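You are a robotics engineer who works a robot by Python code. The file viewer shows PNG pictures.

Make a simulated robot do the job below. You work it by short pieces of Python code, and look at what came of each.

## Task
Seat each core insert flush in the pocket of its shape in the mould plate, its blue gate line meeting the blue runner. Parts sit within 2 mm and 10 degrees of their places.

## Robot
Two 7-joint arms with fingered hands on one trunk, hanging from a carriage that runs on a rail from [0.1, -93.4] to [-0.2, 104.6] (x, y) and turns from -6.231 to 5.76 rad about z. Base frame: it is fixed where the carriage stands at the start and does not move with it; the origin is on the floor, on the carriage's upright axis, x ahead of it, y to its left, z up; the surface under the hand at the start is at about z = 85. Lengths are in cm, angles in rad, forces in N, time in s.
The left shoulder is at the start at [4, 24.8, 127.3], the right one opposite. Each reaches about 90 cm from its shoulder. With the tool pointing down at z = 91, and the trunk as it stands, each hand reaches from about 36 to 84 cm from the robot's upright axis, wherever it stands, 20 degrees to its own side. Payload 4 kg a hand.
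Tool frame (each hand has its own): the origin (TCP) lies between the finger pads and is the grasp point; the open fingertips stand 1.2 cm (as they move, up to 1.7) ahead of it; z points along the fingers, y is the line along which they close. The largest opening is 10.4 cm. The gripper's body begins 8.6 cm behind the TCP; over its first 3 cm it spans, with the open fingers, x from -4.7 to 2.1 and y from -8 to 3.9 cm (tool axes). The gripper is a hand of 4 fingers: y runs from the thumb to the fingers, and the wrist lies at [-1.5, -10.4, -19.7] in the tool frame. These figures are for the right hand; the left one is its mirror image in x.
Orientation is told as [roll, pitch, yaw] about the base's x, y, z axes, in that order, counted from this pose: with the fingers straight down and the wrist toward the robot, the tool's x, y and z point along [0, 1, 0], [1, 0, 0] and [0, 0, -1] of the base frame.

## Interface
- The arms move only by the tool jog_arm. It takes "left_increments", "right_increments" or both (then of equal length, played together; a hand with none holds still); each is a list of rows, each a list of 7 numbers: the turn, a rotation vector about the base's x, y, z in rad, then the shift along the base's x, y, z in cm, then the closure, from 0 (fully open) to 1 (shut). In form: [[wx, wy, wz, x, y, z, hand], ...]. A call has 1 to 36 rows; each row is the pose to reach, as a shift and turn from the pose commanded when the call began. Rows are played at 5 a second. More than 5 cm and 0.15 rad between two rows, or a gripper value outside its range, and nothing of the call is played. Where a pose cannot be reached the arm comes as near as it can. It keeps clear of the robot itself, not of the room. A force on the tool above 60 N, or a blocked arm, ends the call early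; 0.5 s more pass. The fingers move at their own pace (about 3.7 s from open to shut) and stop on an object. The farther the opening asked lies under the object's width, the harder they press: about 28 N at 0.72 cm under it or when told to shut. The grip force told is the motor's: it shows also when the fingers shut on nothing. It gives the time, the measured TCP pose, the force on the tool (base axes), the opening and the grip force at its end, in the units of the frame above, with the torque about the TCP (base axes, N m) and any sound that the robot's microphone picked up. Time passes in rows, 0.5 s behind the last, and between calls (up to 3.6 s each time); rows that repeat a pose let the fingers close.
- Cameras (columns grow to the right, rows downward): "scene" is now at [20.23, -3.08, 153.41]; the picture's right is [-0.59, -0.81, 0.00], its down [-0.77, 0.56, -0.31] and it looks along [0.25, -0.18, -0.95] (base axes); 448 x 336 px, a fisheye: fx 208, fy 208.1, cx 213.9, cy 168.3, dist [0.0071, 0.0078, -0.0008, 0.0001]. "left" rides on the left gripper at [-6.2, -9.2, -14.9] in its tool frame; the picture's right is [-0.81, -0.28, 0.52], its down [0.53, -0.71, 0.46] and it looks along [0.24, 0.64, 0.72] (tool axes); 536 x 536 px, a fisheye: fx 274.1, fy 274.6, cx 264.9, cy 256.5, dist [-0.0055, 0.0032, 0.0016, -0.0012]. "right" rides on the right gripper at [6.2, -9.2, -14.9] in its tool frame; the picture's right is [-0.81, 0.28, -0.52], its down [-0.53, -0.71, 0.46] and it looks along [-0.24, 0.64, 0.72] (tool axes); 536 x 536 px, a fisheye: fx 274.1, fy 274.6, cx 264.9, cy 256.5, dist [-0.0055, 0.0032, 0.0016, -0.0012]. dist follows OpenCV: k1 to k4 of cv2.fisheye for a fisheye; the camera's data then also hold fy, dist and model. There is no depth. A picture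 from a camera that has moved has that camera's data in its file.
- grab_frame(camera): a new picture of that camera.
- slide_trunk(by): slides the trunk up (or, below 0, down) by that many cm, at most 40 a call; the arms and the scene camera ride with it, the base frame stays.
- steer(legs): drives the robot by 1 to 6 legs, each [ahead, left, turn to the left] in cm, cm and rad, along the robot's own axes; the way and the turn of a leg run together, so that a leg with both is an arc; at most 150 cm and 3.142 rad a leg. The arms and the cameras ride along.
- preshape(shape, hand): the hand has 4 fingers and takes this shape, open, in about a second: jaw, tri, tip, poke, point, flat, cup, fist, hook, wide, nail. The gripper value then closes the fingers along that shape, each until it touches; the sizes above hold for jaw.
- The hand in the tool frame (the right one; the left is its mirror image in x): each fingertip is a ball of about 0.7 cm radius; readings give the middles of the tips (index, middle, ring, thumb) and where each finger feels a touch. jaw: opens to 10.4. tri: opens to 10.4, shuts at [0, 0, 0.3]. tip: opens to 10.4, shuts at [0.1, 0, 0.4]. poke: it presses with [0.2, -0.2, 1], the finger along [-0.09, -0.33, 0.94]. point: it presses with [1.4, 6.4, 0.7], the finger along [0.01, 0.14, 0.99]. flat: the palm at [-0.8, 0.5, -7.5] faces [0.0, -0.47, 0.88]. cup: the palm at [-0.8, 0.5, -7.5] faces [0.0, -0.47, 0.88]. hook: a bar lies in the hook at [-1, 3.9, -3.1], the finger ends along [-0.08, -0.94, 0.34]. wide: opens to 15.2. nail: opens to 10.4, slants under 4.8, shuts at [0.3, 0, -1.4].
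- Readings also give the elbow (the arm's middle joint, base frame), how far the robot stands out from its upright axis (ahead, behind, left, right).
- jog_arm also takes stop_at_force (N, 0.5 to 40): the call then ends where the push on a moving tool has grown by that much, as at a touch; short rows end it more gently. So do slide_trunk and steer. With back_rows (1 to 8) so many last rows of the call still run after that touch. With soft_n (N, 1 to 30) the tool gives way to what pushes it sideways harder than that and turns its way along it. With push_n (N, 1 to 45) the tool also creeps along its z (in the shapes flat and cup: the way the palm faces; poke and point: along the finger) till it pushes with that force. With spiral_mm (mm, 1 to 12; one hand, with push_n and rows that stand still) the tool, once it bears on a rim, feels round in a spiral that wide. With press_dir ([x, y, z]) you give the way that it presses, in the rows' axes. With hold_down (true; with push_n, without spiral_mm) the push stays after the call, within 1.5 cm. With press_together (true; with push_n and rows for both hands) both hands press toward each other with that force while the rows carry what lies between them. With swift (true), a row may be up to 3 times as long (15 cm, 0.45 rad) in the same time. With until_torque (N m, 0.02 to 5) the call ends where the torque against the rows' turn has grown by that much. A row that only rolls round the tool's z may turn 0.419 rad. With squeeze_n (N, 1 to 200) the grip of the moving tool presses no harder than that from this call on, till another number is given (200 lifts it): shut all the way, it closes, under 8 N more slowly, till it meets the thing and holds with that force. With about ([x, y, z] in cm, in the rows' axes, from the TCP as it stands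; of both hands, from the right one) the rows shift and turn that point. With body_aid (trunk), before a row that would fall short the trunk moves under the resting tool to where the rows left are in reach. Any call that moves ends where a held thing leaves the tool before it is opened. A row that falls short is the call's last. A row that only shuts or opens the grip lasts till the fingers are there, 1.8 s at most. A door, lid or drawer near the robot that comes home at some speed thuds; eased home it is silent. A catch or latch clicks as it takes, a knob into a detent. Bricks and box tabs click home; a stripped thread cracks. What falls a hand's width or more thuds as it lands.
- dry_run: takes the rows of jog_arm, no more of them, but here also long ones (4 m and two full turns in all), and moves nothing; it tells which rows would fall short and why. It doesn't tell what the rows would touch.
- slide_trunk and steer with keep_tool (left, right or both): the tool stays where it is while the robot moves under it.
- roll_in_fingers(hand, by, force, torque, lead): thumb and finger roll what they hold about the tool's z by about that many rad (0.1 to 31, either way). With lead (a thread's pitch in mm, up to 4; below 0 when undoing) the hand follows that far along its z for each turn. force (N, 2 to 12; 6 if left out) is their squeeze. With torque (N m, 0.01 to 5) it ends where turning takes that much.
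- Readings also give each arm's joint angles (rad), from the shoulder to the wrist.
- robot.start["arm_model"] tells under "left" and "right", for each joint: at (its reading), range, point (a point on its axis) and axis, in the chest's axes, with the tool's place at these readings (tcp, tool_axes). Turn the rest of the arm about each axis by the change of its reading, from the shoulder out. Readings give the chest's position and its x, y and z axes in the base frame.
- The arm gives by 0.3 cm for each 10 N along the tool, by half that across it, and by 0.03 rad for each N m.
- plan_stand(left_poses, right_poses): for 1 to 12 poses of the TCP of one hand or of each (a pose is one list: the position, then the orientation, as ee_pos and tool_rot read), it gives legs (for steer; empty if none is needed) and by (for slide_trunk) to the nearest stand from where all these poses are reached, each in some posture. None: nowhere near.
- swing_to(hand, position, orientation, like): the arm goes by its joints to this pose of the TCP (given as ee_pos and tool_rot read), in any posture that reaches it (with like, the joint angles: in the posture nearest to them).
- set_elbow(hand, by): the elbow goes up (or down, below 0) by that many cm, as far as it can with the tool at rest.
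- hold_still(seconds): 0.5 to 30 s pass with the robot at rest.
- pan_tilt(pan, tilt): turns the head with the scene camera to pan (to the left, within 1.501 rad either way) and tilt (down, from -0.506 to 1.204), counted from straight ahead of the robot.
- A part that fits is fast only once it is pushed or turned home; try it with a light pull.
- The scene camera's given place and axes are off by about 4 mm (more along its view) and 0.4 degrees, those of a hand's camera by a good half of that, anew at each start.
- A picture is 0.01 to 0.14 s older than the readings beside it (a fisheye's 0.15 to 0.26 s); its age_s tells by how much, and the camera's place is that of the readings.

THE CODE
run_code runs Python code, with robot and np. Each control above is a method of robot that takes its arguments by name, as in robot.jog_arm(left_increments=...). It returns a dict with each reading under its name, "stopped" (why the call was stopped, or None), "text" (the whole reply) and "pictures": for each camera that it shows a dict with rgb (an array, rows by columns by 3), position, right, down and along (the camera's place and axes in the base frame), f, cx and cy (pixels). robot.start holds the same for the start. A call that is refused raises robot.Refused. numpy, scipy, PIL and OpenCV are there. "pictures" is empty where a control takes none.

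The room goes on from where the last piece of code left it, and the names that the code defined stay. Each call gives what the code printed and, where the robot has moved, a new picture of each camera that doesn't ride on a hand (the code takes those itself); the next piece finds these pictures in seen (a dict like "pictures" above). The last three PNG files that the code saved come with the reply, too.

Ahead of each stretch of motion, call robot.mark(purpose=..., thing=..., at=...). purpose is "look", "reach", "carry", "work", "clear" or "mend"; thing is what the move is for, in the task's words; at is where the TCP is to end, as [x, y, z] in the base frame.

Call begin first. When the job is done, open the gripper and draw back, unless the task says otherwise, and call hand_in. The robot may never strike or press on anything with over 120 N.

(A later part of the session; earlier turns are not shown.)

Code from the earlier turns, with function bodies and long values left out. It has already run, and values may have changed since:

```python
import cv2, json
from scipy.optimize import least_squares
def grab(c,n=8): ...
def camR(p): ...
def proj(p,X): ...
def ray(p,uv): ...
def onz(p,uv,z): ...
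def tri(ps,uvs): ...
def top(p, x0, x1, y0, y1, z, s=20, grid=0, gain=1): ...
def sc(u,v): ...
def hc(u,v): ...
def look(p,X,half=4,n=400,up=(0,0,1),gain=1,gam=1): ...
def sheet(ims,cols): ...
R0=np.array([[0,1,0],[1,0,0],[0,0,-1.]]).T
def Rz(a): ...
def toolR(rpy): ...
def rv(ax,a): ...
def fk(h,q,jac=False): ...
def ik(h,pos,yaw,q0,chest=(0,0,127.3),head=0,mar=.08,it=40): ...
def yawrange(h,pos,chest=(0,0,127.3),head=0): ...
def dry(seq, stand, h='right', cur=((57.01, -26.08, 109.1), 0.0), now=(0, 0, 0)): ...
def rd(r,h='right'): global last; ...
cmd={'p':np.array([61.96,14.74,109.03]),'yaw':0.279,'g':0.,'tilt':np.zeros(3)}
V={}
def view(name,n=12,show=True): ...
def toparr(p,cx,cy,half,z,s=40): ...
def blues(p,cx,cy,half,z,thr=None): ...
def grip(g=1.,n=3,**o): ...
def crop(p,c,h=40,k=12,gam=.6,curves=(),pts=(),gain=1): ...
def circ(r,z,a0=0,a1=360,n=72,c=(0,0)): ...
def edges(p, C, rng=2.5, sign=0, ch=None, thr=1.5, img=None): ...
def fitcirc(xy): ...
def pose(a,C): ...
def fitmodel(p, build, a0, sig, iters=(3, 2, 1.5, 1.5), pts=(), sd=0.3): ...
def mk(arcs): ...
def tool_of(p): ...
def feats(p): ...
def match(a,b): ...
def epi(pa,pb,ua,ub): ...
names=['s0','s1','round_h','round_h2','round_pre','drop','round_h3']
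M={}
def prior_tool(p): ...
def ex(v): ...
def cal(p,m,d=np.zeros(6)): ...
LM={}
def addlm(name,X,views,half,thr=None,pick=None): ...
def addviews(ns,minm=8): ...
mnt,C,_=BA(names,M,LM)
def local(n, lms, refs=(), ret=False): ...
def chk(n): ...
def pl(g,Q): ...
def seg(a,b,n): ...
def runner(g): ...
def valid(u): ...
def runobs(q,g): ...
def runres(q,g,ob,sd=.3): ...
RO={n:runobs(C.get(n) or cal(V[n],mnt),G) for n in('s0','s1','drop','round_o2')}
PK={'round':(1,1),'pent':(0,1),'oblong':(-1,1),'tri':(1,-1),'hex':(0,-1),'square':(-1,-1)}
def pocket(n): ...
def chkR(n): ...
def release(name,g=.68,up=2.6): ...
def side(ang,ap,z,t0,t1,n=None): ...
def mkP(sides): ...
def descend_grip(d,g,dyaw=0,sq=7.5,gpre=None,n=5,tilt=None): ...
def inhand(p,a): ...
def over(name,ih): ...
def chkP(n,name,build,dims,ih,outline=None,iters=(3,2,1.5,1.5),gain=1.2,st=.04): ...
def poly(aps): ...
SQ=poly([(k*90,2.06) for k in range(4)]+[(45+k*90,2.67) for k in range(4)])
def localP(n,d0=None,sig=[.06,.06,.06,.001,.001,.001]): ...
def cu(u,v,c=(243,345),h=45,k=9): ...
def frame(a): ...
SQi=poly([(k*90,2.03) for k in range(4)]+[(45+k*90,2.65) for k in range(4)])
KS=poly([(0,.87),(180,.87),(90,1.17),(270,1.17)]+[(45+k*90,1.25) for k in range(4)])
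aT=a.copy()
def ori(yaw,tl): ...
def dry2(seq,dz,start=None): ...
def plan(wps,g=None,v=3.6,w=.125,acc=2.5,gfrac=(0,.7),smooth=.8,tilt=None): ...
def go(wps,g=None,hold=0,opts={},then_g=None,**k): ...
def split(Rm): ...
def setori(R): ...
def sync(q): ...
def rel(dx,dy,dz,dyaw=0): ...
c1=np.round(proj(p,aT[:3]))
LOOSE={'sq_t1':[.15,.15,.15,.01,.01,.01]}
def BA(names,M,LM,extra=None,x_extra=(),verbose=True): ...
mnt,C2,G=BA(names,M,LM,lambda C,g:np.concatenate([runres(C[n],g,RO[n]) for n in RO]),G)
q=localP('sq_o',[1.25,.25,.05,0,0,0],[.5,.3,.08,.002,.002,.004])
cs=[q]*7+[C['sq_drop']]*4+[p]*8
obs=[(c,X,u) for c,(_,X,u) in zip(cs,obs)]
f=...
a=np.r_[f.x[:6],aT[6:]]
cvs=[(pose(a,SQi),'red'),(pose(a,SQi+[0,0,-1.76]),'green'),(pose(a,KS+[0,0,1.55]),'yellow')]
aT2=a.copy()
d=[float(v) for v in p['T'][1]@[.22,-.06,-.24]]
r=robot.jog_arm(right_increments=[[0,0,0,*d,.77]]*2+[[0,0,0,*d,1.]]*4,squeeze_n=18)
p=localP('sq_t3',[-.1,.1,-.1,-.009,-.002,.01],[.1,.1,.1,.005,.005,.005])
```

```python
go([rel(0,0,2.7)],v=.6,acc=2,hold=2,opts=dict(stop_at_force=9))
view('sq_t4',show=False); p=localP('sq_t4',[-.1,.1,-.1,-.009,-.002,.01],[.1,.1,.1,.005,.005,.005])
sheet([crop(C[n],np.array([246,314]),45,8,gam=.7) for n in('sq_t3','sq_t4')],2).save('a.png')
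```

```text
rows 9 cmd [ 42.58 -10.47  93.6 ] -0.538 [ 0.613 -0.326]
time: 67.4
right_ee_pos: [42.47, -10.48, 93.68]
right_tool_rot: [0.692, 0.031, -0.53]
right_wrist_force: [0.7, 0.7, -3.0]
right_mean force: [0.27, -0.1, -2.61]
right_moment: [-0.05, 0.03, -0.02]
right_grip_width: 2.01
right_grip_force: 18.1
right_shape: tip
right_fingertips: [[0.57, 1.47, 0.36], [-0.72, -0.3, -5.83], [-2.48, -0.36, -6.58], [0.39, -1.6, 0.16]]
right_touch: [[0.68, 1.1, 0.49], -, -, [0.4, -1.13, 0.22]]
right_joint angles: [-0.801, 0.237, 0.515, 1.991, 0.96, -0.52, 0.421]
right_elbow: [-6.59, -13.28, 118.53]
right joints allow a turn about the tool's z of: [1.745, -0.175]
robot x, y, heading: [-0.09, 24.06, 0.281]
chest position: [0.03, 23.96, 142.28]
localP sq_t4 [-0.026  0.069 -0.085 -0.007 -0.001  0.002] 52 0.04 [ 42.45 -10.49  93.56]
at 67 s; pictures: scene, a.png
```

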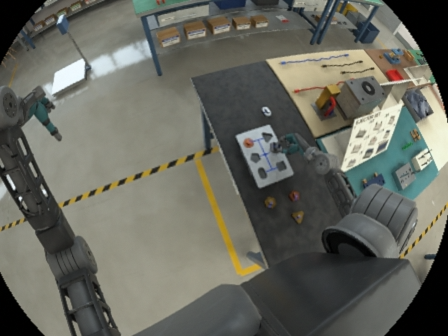

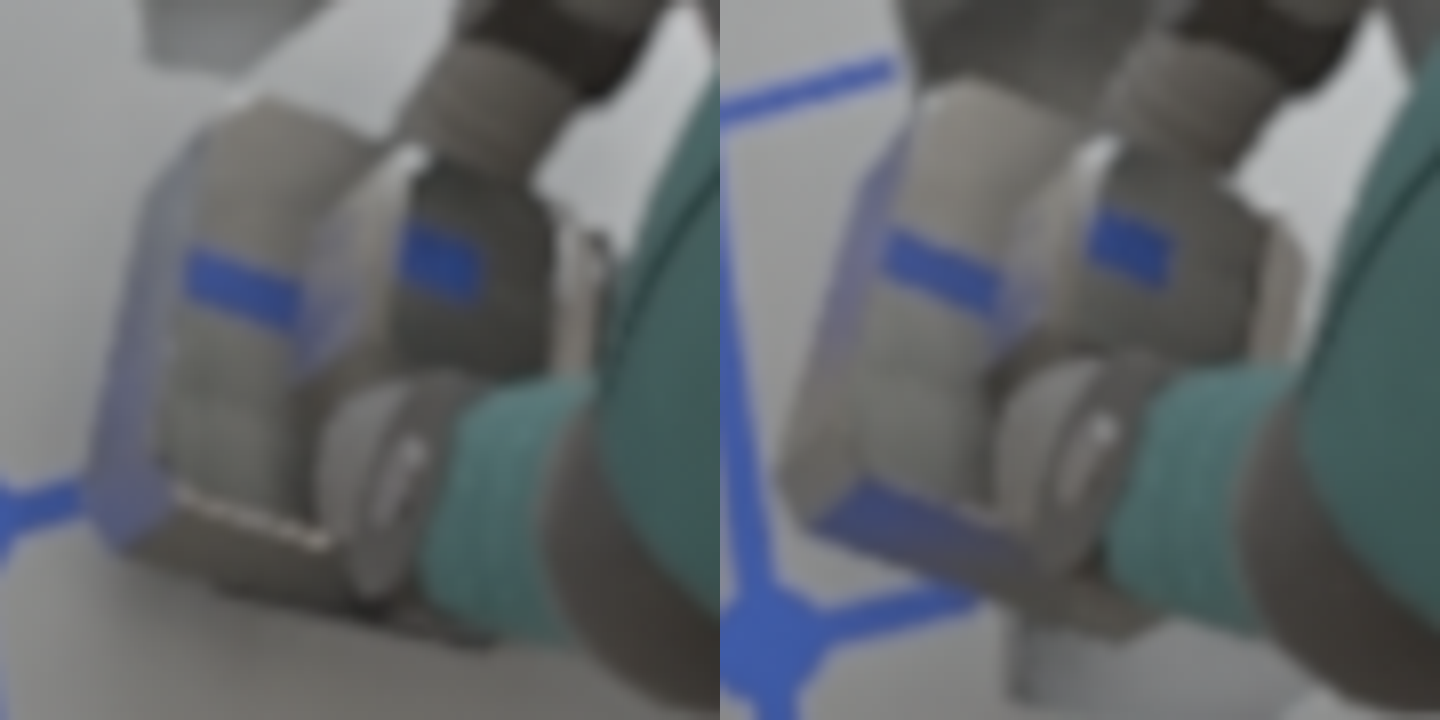

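```python
c4=(246,314)
pts4=[(X,cu(u-720,v,c4,45,8)) for X,(u,v) in[([.42,0,1.58],(1132,250)),([1.98,-1.68,0],(922,108)),([1.68,-1.98,0],(968,77)),([1.98,1.68,0],(848,430)),([1.68,1.98,0],(868,478)),([-1.68,-1.98,0],(1283,218)),([-1.98,-1.68,0],(1308,258)),([1.98,1.68,-1.8],(778,478)),([1.68,1.98,-1.8],(803,527)),([1.98,-1.68,-1.8],(858,180))]]
f=least_squares(lambda a:np.r_[np.concatenate([proj(p,pose(a,np.array(X)))-u for X,u in pts4]),((p['T'][1].T@(a[:3]-p['T'][0]))[2]-1.3)/.1],aT2[:6]+[0,0,2.8,0,0,0],loss='soft_l1'); a=f.x
pin=p['T'][1].T@(a[:3]-p['T'][0]); Rin=p['T'][1].T@frame(a); print(pin,Rin.round(3),f.fun.round(1))
def gate(name): return G[3]+(np.pi/2 if PK[name][1]<0 else -np.pi/2)
def target(name,pin,Rin,h):
    R=Rz(gate(name))@Rin.T; t=pocket(name)+[0,0,h]-R@pin; y,tv=split(R@R0.T); y+=2*np.pi*np.round((cmd['yaw']-y)/(2*np.pi)); return (*t,np.degrees(y),*tv)
w=target('square',pin,Rin,3.0); print(np.round(w,3))
assert np.hypot(*w[4:])<.2 and abs(w[3])<15
sync(p)
robot.mark(purpose='carry',thing='square core insert',at=[float(v) for v in target('square',pin,Rin,0)[:3]])
go([(w[0]+.5,w[1],w[2]+.6,w[3]-2,w[4]+.03,w[5]-.02),w],v=1.3,w=.09,acc=3,hold=1)
view('sq_o2'); p=localP('sq_o2',sig=[.08,.08,.08,.003,.003,.003])
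def a_from(p,pin,Rin):
    t,R=p['T']; y,tv=split(R@Rin); return np.r_[t+R@pin,tv,y]
a=a_from(p,pin,Rin)
crop(p,np.array([240,320]),52,9,gam=.7,curves=[(pose(a,SQi*.975),'red'),(pose(a,SQi*.975+[0,0,-1.8]),'green'),(pose([*pocket('square'),0,0,gate('square')],SQ),'cyan')]).save('a.png')
```

```text
[0.35462367 0.05712852 1.32155241] [[ 0.988 -0.142  0.052]
 [-0.144 -0.989  0.038]
 [ 0.046 -0.045 -0.998]] [-0.   0.2  1.1 -1.4 -0.1  0.7 -0.4 -0.1  0.3 -0.5  0.  -0.2 -0.2 -0.5 -0.2  1.6 -0.4  0.7  0.3 -0.2  0.2]
[ 35.582 -10.284  93.035  -8.054   0.046  -0.045]
rows 13 cmd [ 35.58 -10.28  93.03] -0.141 [ 0.046 -0.045]
time: 70.2
right_ee_pos: [35.77, -10.43, 92.97]
right_tool_rot: [0.057, -0.032, -0.141]
right_wrist_force: [-0.9, -0.4, -1.7]
right_moment: [-0.06, 0.01, -0.01]
right_grip_width: 2.02
right_grip_force: 18.2
right_shape: tip
right_fingertips: [[0.57, 1.47, 0.36], [-0.72, -0.3, -5.83], [-2.48, -0.36, -6.58], [0.62, -1.57, 0.18]]
right_touch: [[0.54, 1.14, 0.46], -, -, [0.76, -1.08, 0.34]]
right_joint angles: [-0.915, 0.182, 0.435, 2.232, 0.337, -0.737, 0.278]
right_elbow: [-9.92, -12.11, 120.84]
right joints allow a turn about the tool's z of: [0.349, -0.524]
robot x, y, heading: [-0.09, 24.06, 0.281]
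chest position: [0.04, 23.95, 142.28]
localP sq_o2 [-0.023 -0.068  0.071  0.    -0.003 -0.004] 58 0.05 [ 35.68 -10.49  93.04]
at 70 s; pictures: scene, r.png, a.png
```

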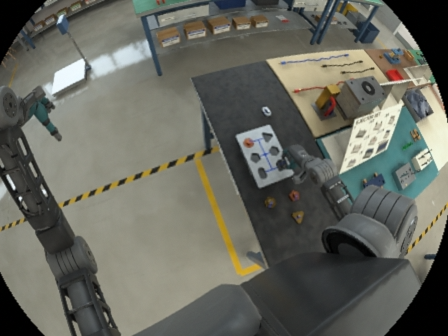

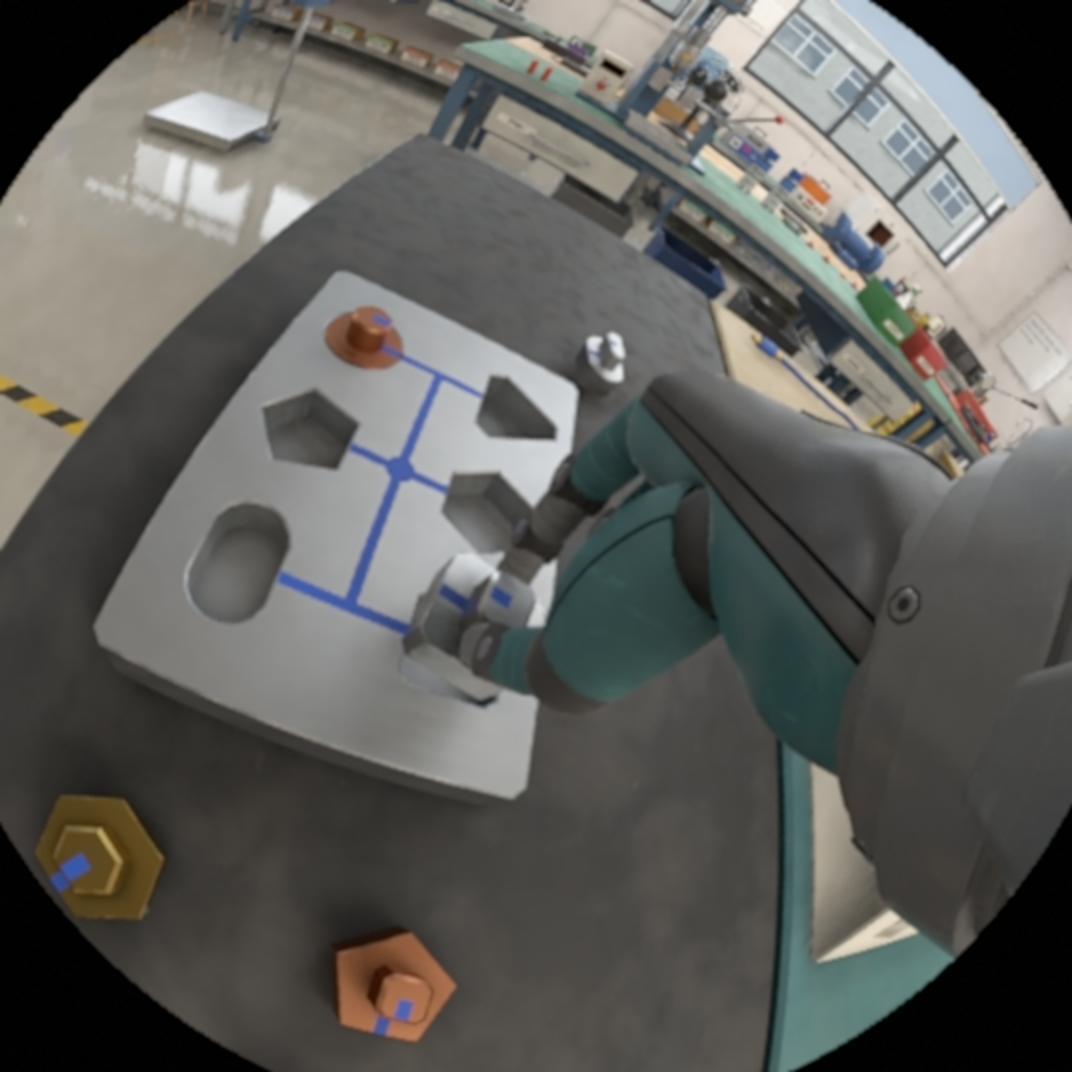

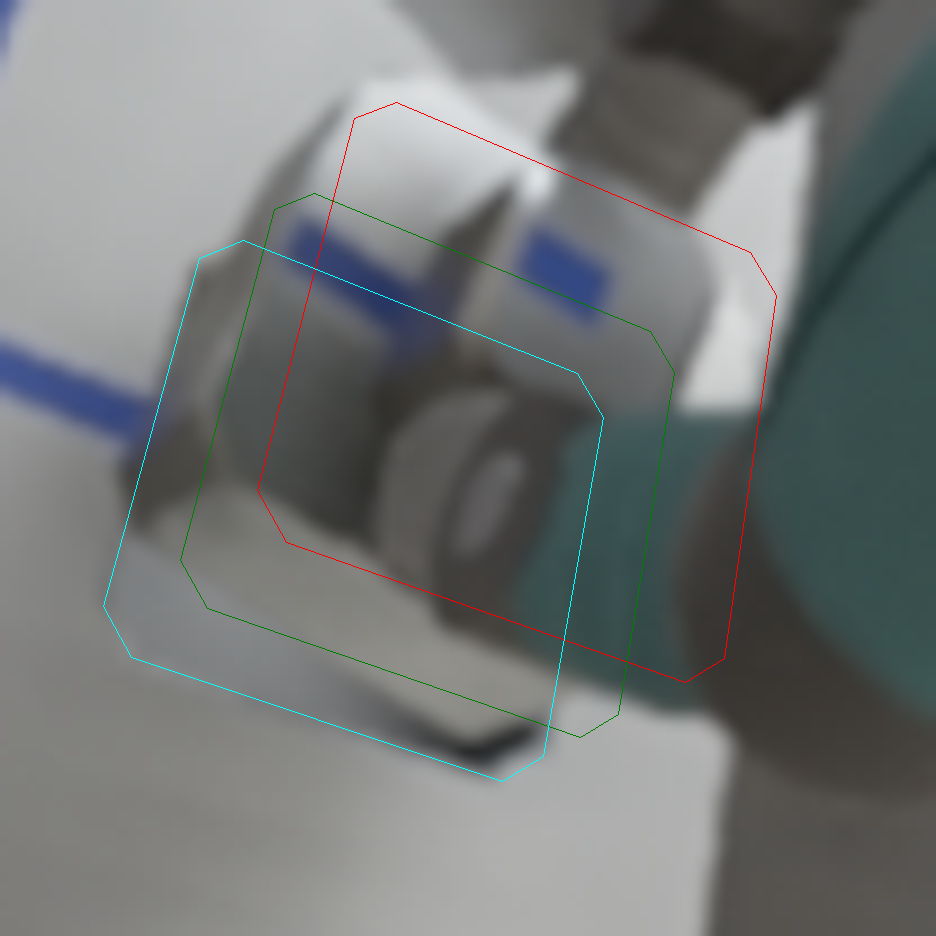

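```python
c5=(240,320)
pts5=[(X,cu(u,v,c5,52,9)) for X,(u,v) in[([.42,0,1.58],(566,275)),([1.98,-1.68,0],(357,88)),([1.98,1.68,0],(218,422)),([1.68,1.98,0],(232,478)),([1.98,1.68,-1.8],(115,470)),([1.68,1.98,-1.8],(132,532)),([-1.68,1.98,-1.8],(470,738)),([-1.98,1.68,-1.8],(522,724))]]
a0=a_from(p,pin+[.25,0,0],Rin); a0[5]-=.16
f=least_squares(lambda a:np.r_[np.concatenate([proj(p,pose(a,np.array(X)))-u for X,u in pts5]),((p['T'][1].T@(a[:3]-p['T'][0]))[2]-1.3)/.05],a0,loss='soft_l1'); a=f.x; print(a.round(3),f.fun.round(1))
print(p['T'][1].T@(a[:3]-p['T'][0]),(p['T'][1].T@frame(a)).round(3)); print('to go',pocket('square')-pose(a,[0,0,-2]),np.degrees(gate('square')-a[5]))
cvs=[(pose(a,SQi*.975),'red'),(pose(a,SQi*.975+[0,0,-1.8]),'green')]
q=dict(p); q['rgb']=np.clip(p['rgb']+1.5*(p['rgb']-cv2.GaussianBlur(p['rgb'],(0,0),3)),0,255)
sheet([crop(q,np.array([238,314]),42,9,gam=.8),crop(q,np.array([238,314]),42,9,gam=.8,curves=cvs)],2).save('a.png')
sheet([top(q,32,39.5,-13.5,-6,z,70,1,1.2) for z in (G[2],a[2]-1.8,a[2])],3).save('b.png')
```

```text
[35.819 -9.739 91.772  0.128  0.005  1.43 ] [ 0.3  0.2  0.8 -1.2 -0.6 -0.3  0.1 -0.4 -0.3  1.8 -0.2  0.6  0.8 -0.1 -0.6 -0.2  0.2]
[ 0.68507989 -0.0121326   1.30811438] [[ 0.998 -0.002 -0.068]
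 [ 0.002 -0.998  0.058]
 [-0.068 -0.058 -0.996]]
to go [-0.0622396  -0.39657824 -1.05131311] 8.26601149103787
at 70 s; pictures: a.png, b.png
```

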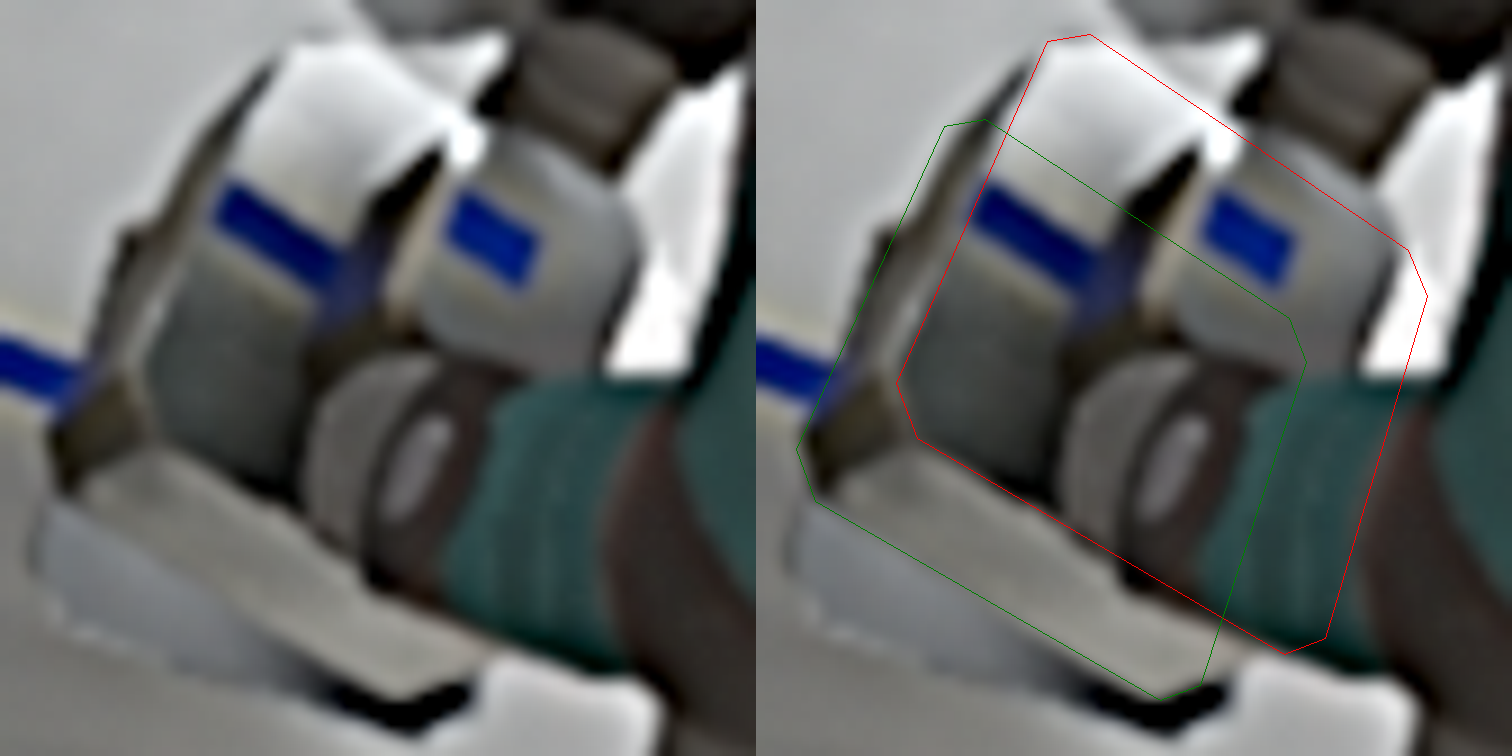

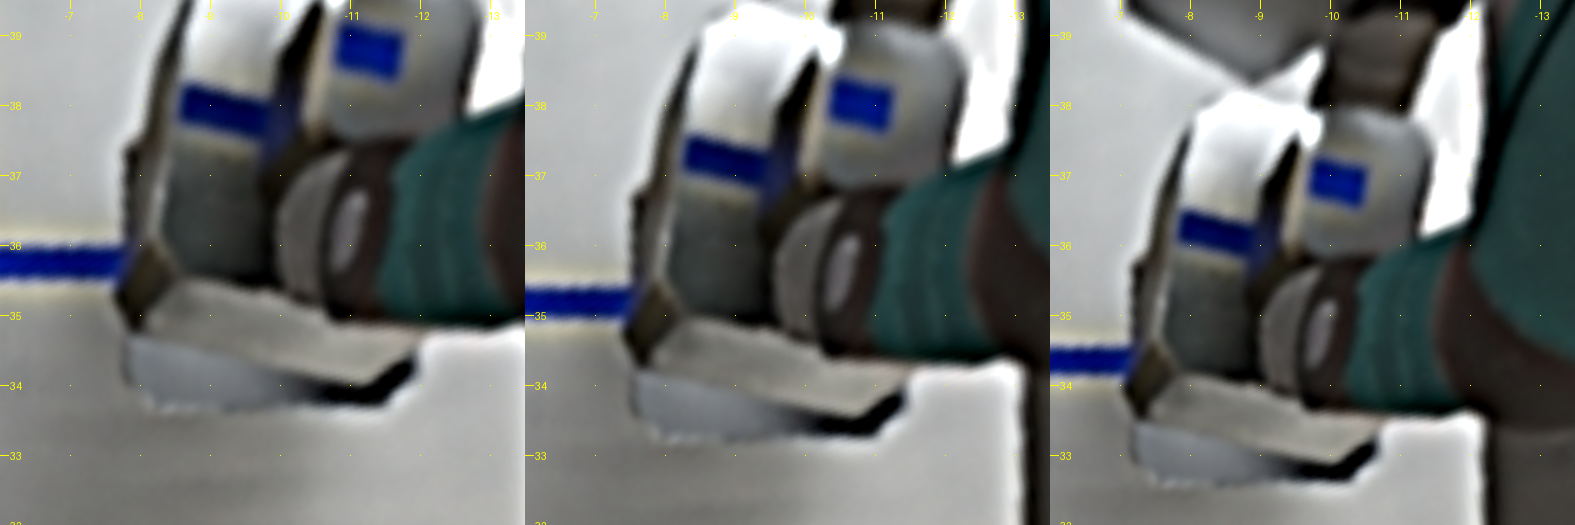

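```python
pin=p['T'][1].T@(a[:3]-p['T'][0]); Rin=p['T'][1].T@frame(a)
sync(p); w=target('square',pin,Rin,2.5); print(np.round(w,3))
go([w],v=.5,w=.06,acc=2,hold=1)
view('sq_o3',show=False); p=localP('sq_o3',sig=[.08,.08,.08,.003,.003,.003])
def sharp(p,k=1.2):
    q=dict(p); q['rgb']=np.clip(p['rgb']+k*(p['rgb']-cv2.GaussianBlur(p['rgb'],(0,0),3)),0,255); return q
def bluept(p,X,half=.55):
    b=blues(p,X[0],X[1],half,X[2]); b=max(b,key=lambda a:a[2].prod()); return proj(p,b[0]),b
a=a_from(p,pin,Rin); ub,bb=bluept(p,pose(a,[.42,0,1.58])); print(bb,pose(a,[.42,0,1.58]))
cvs=[(pose(a,SQi*.975),'red'),(pose(a,SQi*.975+[0,0,-1.8]),'green'),(pose([*pocket('square'),0,0,gate('square')],SQ),'cyan')]
print('to go',pocket('square')-pose(a,[0,0,-2]),np.degrees(gate('square')-a[5]),a[3:5])
sheet([crop(sharp(p),np.array([238,314]),42,9,gam=.8),crop(sharp(p),np.array([238,314]),42,9,gam=.8,curves=cvs,pts=[ub])],2).save('a.png')
```

```text
[ 35.684 -10.475  92.587   0.17   -0.068  -0.058]
rows 7 cmd [ 35.68 -10.48  92.59] 0.003 [-0.068 -0.058]
time: 71.9
right_ee_pos: [35.7, -10.22, 92.69]
right_tool_rot: [-0.066, -0.059, 0.002]
right_wrist_force: [0.5, -0.3, -2.4]
right_moment: [0.0, 0.0, -0.02]
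right_grip_width: 1.77
right_grip_force: 18.2
right_shape: tip
right_fingertips: [[-0.06, 1.5, 0.37], [-0.72, -0.3, -5.83], [-2.48, -0.36, -6.58], [1.01, -1.5, 0.15]]
right_touch: [[0.21, 1.24, 0.29], -, -, [0.73, -1.02, 0.26]]
right_joint angles: [-0.934, 0.213, 0.389, 2.232, 0.248, -0.688, 0.197]
right_elbow: [-9.87, -12.91, 121.14]
right joints allow a turn about the tool's z of: [0.349, -4.189]
robot x, y, heading: [-0.09, 24.06, 0.281]
chest position: [0.03, 23.95, 142.28]
localP sq_o3 [-0.08  -0.049 -0.059 -0.001  0.     0.001] 58 0.03 [ 35.62 -10.32  92.58]
(array([35.94186862, -9.36508419, 92.81442825]), np.float64(69.07969871091439), array([0.50354157, 0.68087105])) [35.68623482 -9.30064757 92.81442825]
to go [ 0.05443283 -0.16362842 -0.49737034] 0.1388195151936423 [ 0.00111725 -0.00165336]
at 72 s; pictures: scene, a.png
```

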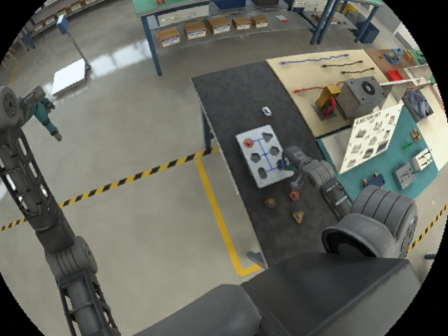

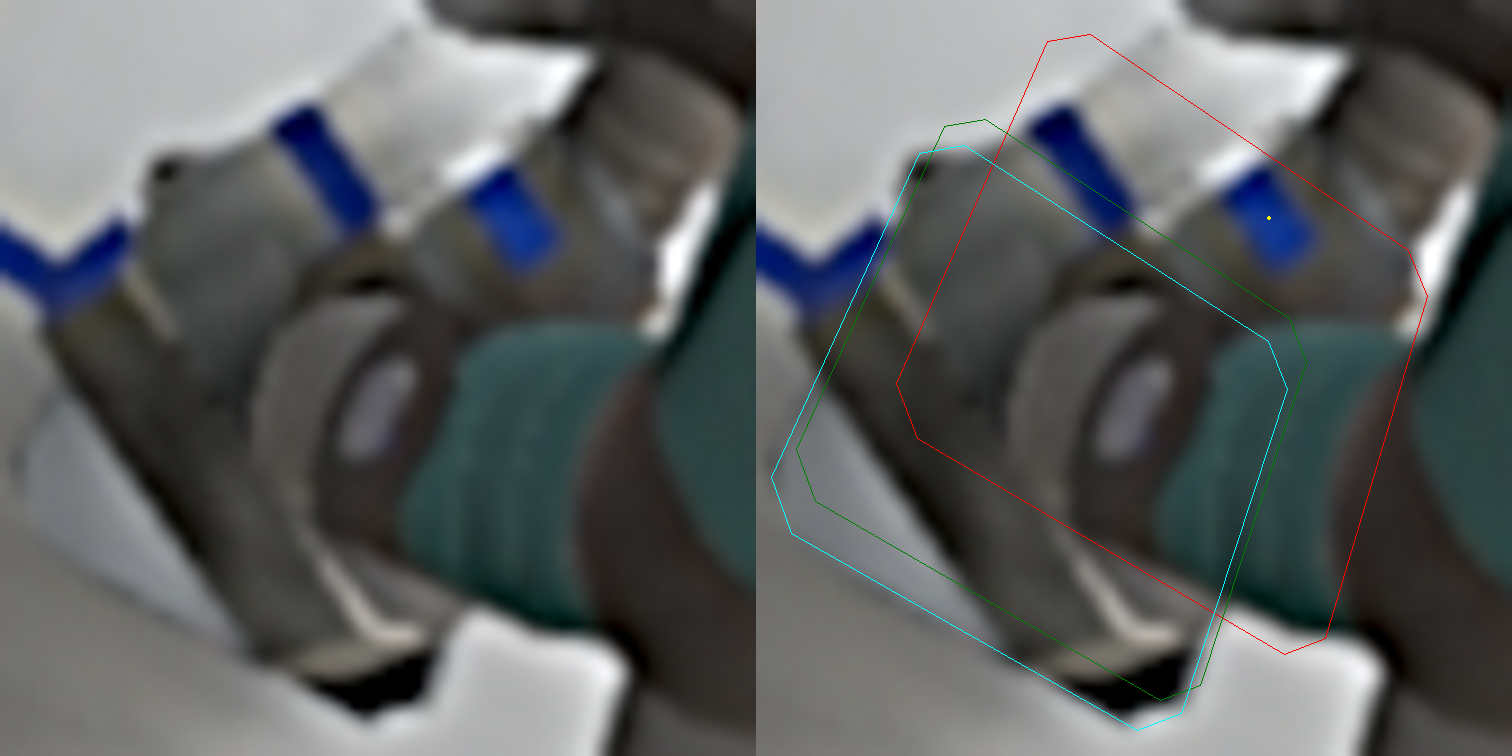

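```python
r=robot.jog_arm(right_increments=[[0,0,0,0,0,0,1.]]*3,squeeze_n=9); rd(r)
view('sq_o4',show=False); p=localP('sq_o4',sig=[.08,.08,.08,.003,.003,.003])
a=a_from(p,pin,Rin); ub,bb=bluept(p,pose(a,[.2,0,1.58]),.8); print(bb)
sheet([crop(sharp(p),np.array([238,314]),42,9,gam=.8),crop(sharp(p),np.array([238,314]),42,9,gam=.8,curves=cvs,pts=[ub])],2).save('a.png')
```

```text
time: 73.0
right_ee_pos: [35.69, -10.22, 92.69]
right_tool_rot: [-0.064, -0.059, 0.002]
right_wrist_force: [-0.2, -0.7, -3.5]
right_mean force: [-0.17, 0.16, -2.85]
right_moment: [-0.02, -0.01, -0.02]
right_grip_width: 1.93
right_grip_force: 8.9
right_shape: tip
right_fingertips: [[-0.06, 1.5, 0.37], [-0.72, -0.3, -5.83], [-2.48, -0.36, -6.58], [0.12, -1.65, 0.31]]
right_touch: [[0.11, 1.12, 0.37], -, -, [0.15, -1.16, 0.36]]
right_joint angles: [-0.935, 0.213, 0.389, 2.232, 0.25, -0.688, 0.197]
right_elbow: [-9.87, -12.91, 121.14]
right joints allow a turn about the tool's z of: [0.349, -4.189]
robot x, y, heading: [-0.09, 24.06, 0.281]
chest position: [0.03, 23.96, 142.28]
localP sq_o4 [-0.059 -0.082 -0.049 -0.001  0.    -0.   ] 58 0.03 [ 35.64 -10.35  92.59]
(array([35.66072518, -9.80321882, 92.82653264]), np.float64(94.11275425053154), array([0.50140534, 0.70625409]))
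at 73 s; pictures: scene, a.png
```

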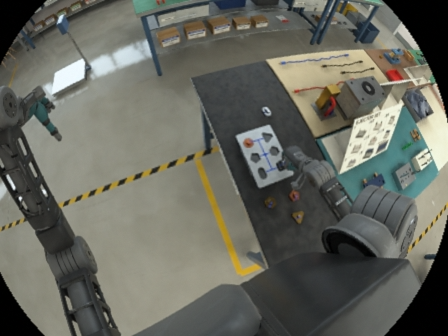

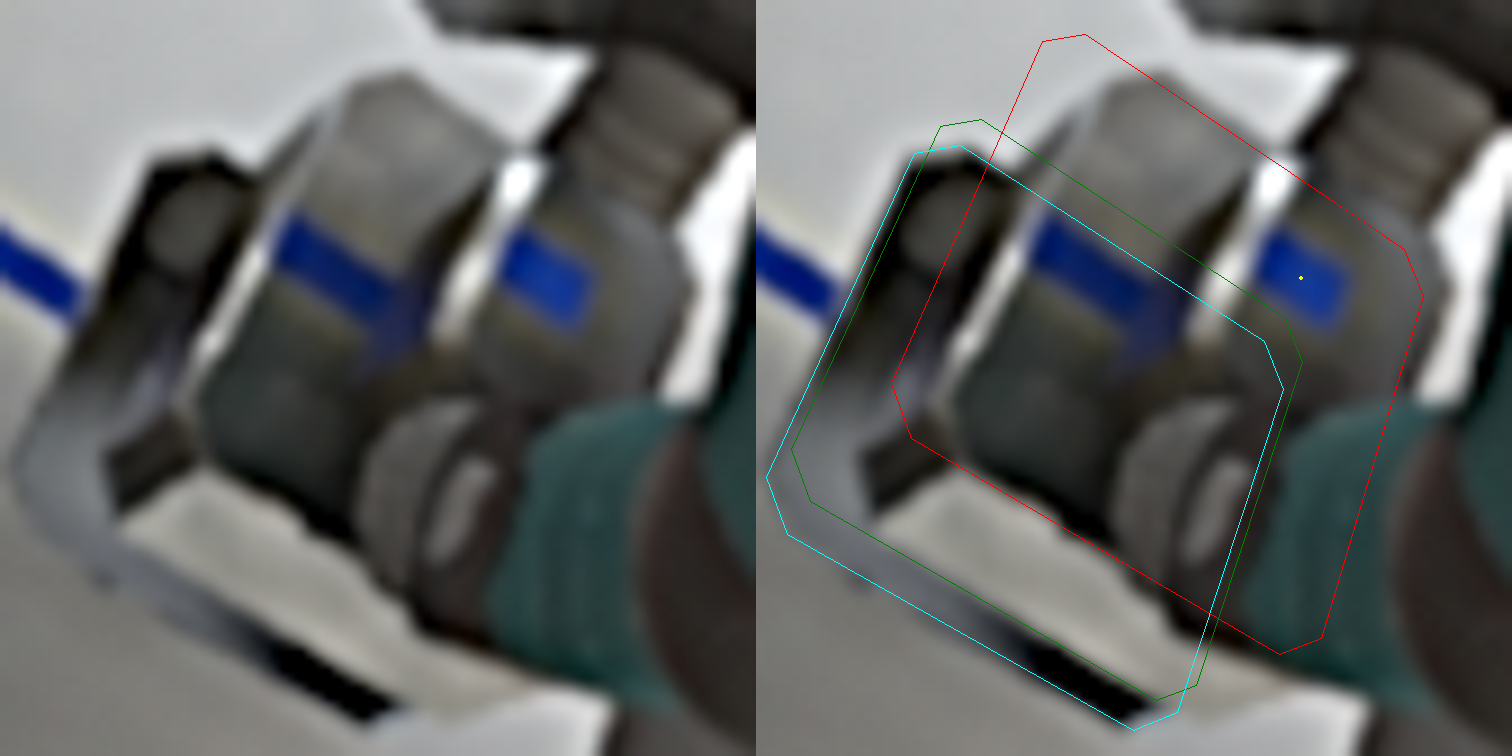

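```python
c5=(238,314)
pts5=[([.42,0,1.58],ub)]+[(X,cu(u,v,c5,42,9)) for X,(u,v) in[([1.98,-1.68,0],(345,83)),([1.68,-1.98,0],(400,72)),([1.98,1.68,0],(177,408)),([1.68,1.98,0],(200,468)),([1.98,1.68,-1.8],(102,458)),([1.68,1.98,-1.8],(117,526)),([-1.68,1.98,-1.8],(468,724)),([-1.98,1.68,-1.8],(520,708))]]
a0=a_from(p,pin-[.5,0,0],Rin)
f=least_squares(lambda a:np.r_[np.concatenate([proj(p,pose(a,np.array(X)))-u for X,u in pts5]),((p['T'][1].T@(a[:3]-p['T'][0]))[2]-1.3)/.05],a0,loss='soft_l1'); a=f.x; print(a.round(3),f.fun.round(1))
print('to go',pocket('square')-pose(a,[0,0,-2]),np.degrees(gate('square')-a[5]))
bS2=mkP([('top',90,-1.4,.2,1,None),('top',270,.4,1.4,1,None),('bot',90,-1.4,1.,-1,None),('top',0,-1.4,1.4,-1,None)])
a2,s,U,e=fitmodel(p,bS2,[*a,1.98,2.0,1.78],[.2,.2,.02,.1,.1,.05,.001,.001,.001],pts=pts5[:1],iters=(2,1.5,1.5)); print(a2.round(3),s.round(3),e)
print('to go',pocket('square')-pose(a2,[0,0,-2]),np.degrees(gate('square')-a2[5]))
sheet([crop(sharp(p),np.array([238,314]),42,9,gam=.8,curves=[(pose(a,SQi*.975),'red'),(pose(a,SQi*.975+[0,0,-1.8]),'green')]),crop(sharp(p),np.array([238,314]),42,9,gam=.8,curves=[(pose(a2,SQi*.975),'red'),(pose(a2,SQi*.975+[0,0,-1.8]),'green')],pts=U)],2).save('a.png')
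top(C['sq_t1'],32,39.5,-13.5,-6,G[2],100,.5,1.2).save('b.png'); print(pocket('square'))
```

```text
[ 35.714 -10.267  91.286  -0.088  -0.066   1.526] [-1.3 -0.3  1.  -1.1 -0.2 -0.7  0.6  0.5  0.  -0.1  0.2  1.8  0.3 -0.2  0.   0.2 -1.1  0.4  0.1]
to go [-0.10014962  0.56247799 -0.56133887] 2.7286653239679253
[ 35.646 -10.088  91.293   0.023  -0.05    1.521   1.98    2.      1.78 ] [0.012 0.017 0.019 0.018 0.005 0.009 0.001 0.001 0.001] 0.2708033055437627
to go [ 0.00036724  0.16125518 -0.55896545] 3.0243811304643407
[35.74696421 -9.88027581 88.73659642]
at 73 s; pictures: a.png, b.png
```

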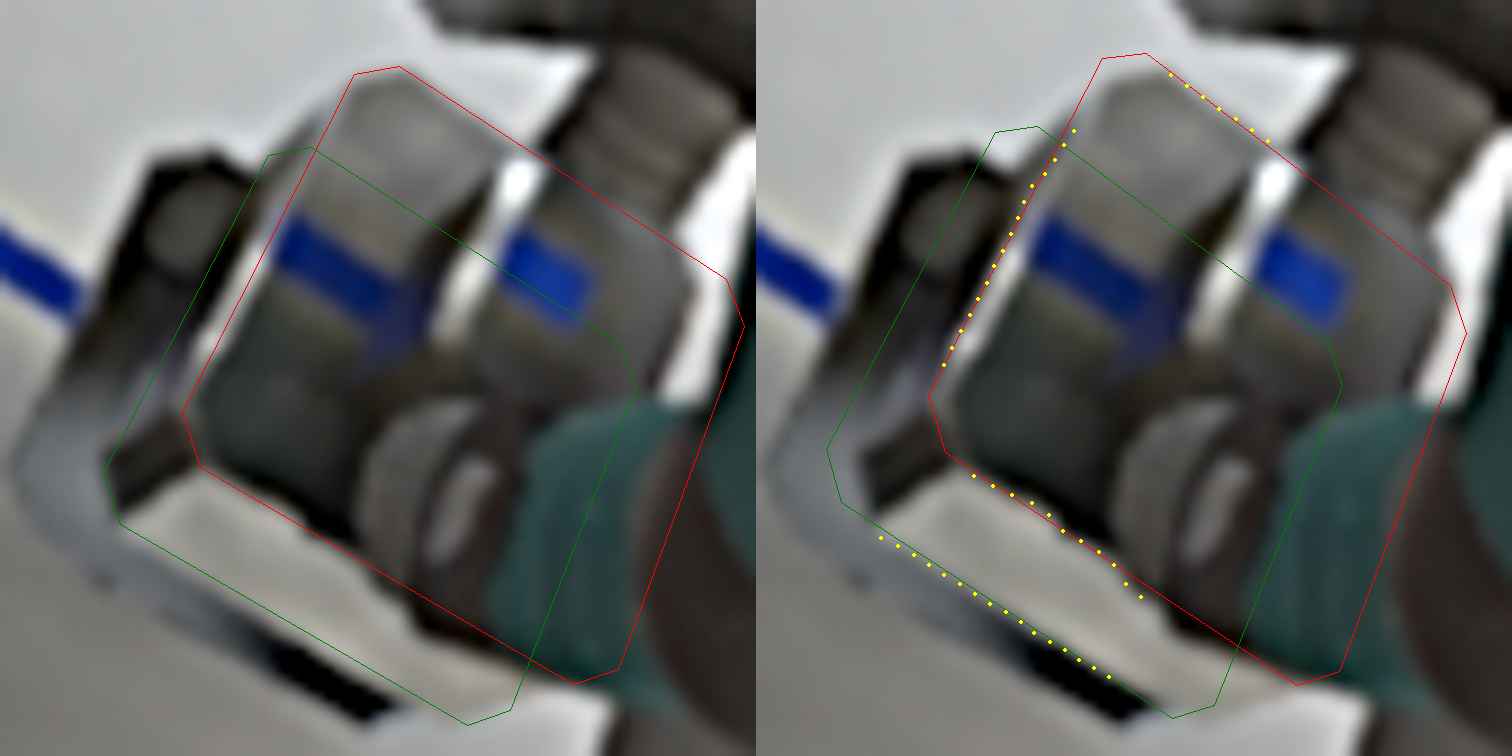

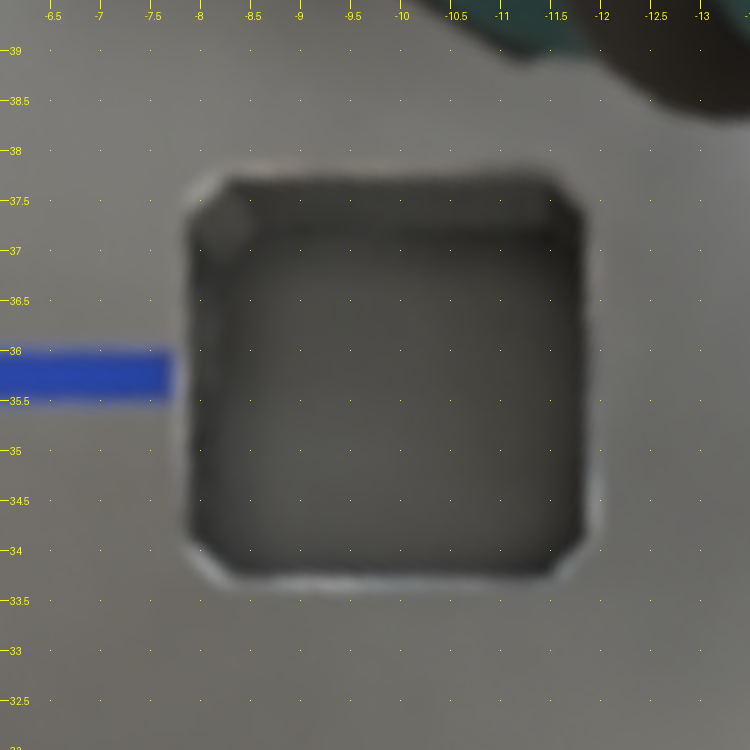

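```python
def fitpts(p,pts,a0,zin,sz=.05,st=1.):
    f=least_squares(lambda a:np.r_[np.concatenate([proj(p,pose(a,np.array(X,float)))-u for X,u in pts])/.7,((p['T'][1].T@(a[:3]-p['T'][0]))[2]-zin)/sz,(a[3:5]-a0[3:5])/st],a0[:6],loss='soft_l1'); print(f.x.round(3),f.fun.round(1)); return f.x
pts6=[pts5[0]]+[(np.array(X)*[.98,.98,1],u) for X,u in pts5[1:]]
a=fitpts(p,pts6,a,1.3)
pin=p['T'][1].T@(a[:3]-p['T'][0]); Rin=p['T'][1].T@frame(a); print(pin)
sync(p); w=target('square',pin,Rin,2.35); print(np.round(w,3))
go([w],v=.4,w=.05,acc=2,hold=1)
view('sq_o5',show=False); p=localP('sq_o5',sig=[.08,.08,.08,.003,.003,.003])
a=a_from(p,pin,Rin); ub2,bb=bluept(p,pose(a,[.42,0,1.58])); print(bb,ub2-ub)
cvs=[(pose(a,SQi*.955),'red'),(pose(a,SQi*.955+[0,0,-1.8]),'green'),(pose([*pocket('square'),0,0,gate('square')],SQ),'cyan')]
print('to go',pocket('square')-pose(a,[0,0,-2]),np.degrees(gate('square')-a[5]),a[3:5])
sheet([crop(sharp(p),np.array([238,314]),42,9,gam=.8),crop(sharp(p),np.array([238,314]),42,9,gam=.8,curves=cvs,pts=[ub])],2).save('a.png')
```

```text
[ 35.676 -10.233  91.301  -0.1    -0.068   1.521] [-2.8 -0.4  1.3 -0.4 -0.5  0.2  0.9  0.8 -0.  -0.4  0.6  2.7  0.8 -0.3 -0.5 -0.3 -2.1  0.1 -0.3 -0.  -0. ]
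[ 0.20241041 -0.03747476  1.28285702]
[ 35.807 -10.124  92.361   2.961   0.034   0.01 ]
rows 6 cmd [ 35.81 -10.12  92.36] 0.052 [0.034 0.01 ]
time: 74.4
right_ee_pos: [35.68, -9.99, 92.41]
right_tool_rot: [0.031, 0.008, 0.054]
right_wrist_force: [0.9, 0.5, -3.0]
right_moment: [-0.02, 0.02, 0.05]
right_grip_width: 1.85
right_grip_force: 8.3
right_shape: tip
right_fingertips: [[0.17, 1.56, 0.34], [-0.72, -0.3, -5.83], [-2.48, -0.36, -6.58], [-0.03, -1.62, 0.36]]
right_touch: [[0.12, 1.08, 0.43], -, -, [0.12, -1.15, 0.22]]
right_joint angles: [-0.955, 0.358, 0.408, 2.197, 0.473, -0.71, 0.182]
right_elbow: [-7.61, -17.36, 122.54]
right joints allow a turn about the tool's z of: [0.698, -3.84]
robot x, y, heading: [-0.09, 24.06, 0.281]
chest position: [0.03, 23.96, 142.28]
localP sq_o5 [ 0.045 -0.216 -0.086 -0.003  0.003 -0.002] 58 0.04 [ 35.75 -10.21  92.33]
(array([35.77319159, -9.71163004, 92.63492863]), np.float64(97.3176980030417), array([0.4676075 , 0.67437969])) [ 0.55852372 -0.00844365]
to go [ 0.06883828  0.10294966 -0.3207263 ] -0.0033825179450618216 [-0.00554821  0.00264474]
at 74 s; pictures: scene, a.png
```

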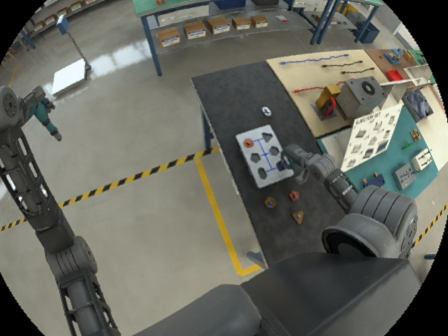

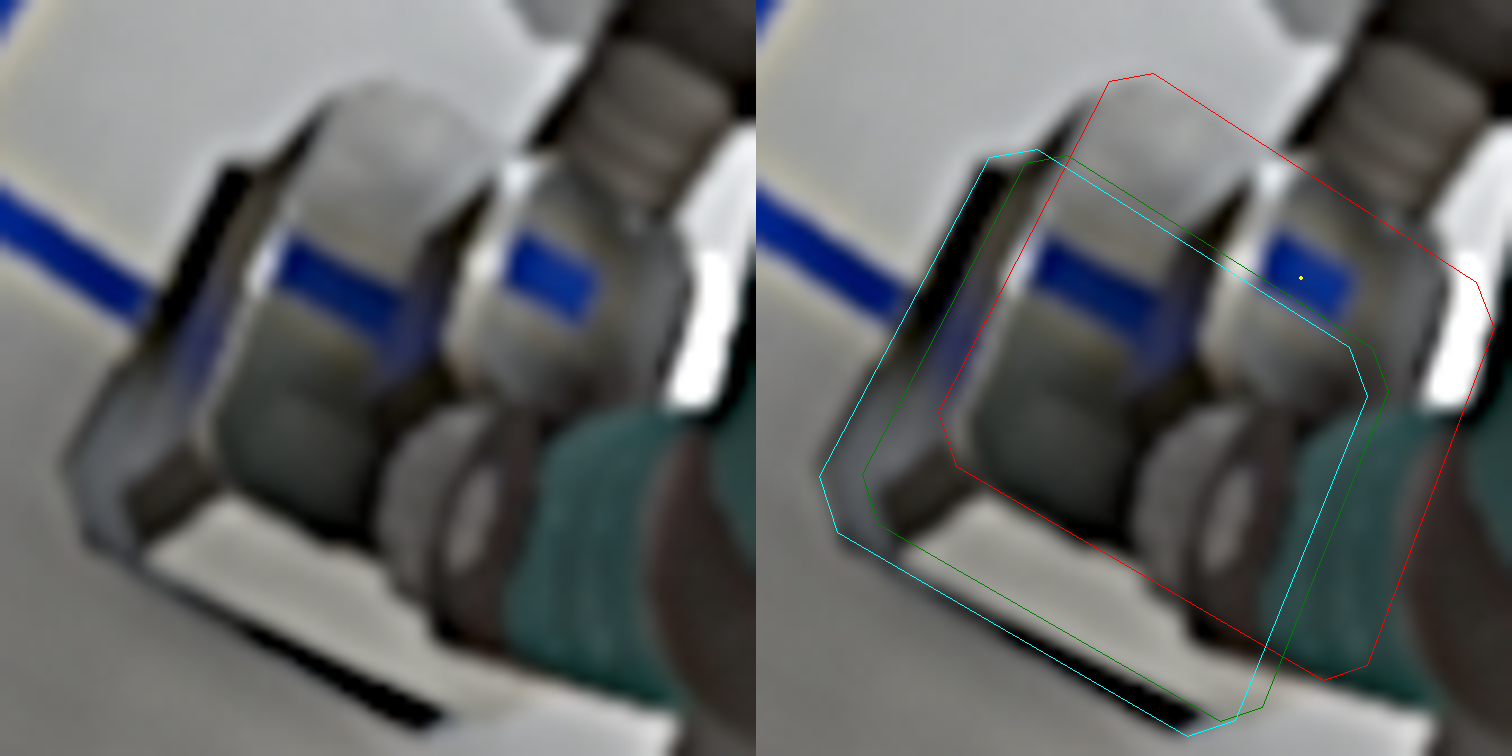

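```python
pts7=[([.42,0,1.55],ub2)]+[(X,cu(u,v,c5,42,9)) for X,(u,v) in[([1.98,-1.68,0],(335,95)),([1.68,-1.98,0],(390,79)),([1.98,1.68,0],(196,435)),([1.68,1.98,0],(225,492)),([1.98,1.68,-1.8],(122,490)),([1.68,1.98,-1.8],(142,556)),([-1.68,1.98,-1.8],(492,727)),([1.98,-1.68,-1.8],(250,172))]]
a=fitpts(p,pts7,a,1.32)
print('to go',pocket('square')-pose(a,[0,0,-2]),np.degrees(gate('square')-a[5]),a[3:5])
cvs=[(pose(a,SQi*.975),'red'),(pose(a,SQi*.975+[0,0,-1.8]),'green'),(pose([*pocket('square'),0,0,gate('square')],SQ),'cyan')]
sheet([crop(sharp(p),np.array([238,314]),42,9,gam=.8,curves=cvs),top(sharp(p),32.5,40,-13.5,-6,G[2]+.5,100,.5,1.2)],2).save('a.png')
```

```text
[ 35.747 -10.094  91.007   0.015   0.047   1.648] [-0.8  0.1  1.3 -1.3 -0.7 -0.4  1.3  0.4  0.2 -0.3 -0.7  2.1 -0.7 -0.5  0.3  0.4  0.5  0.1  0.2  0.   0. ]
to go [ 0.09368445  0.18382307 -0.27284721] -4.248324740028402 [0.01507241 0.04693162]
at 74 s; pictures: a.png
```

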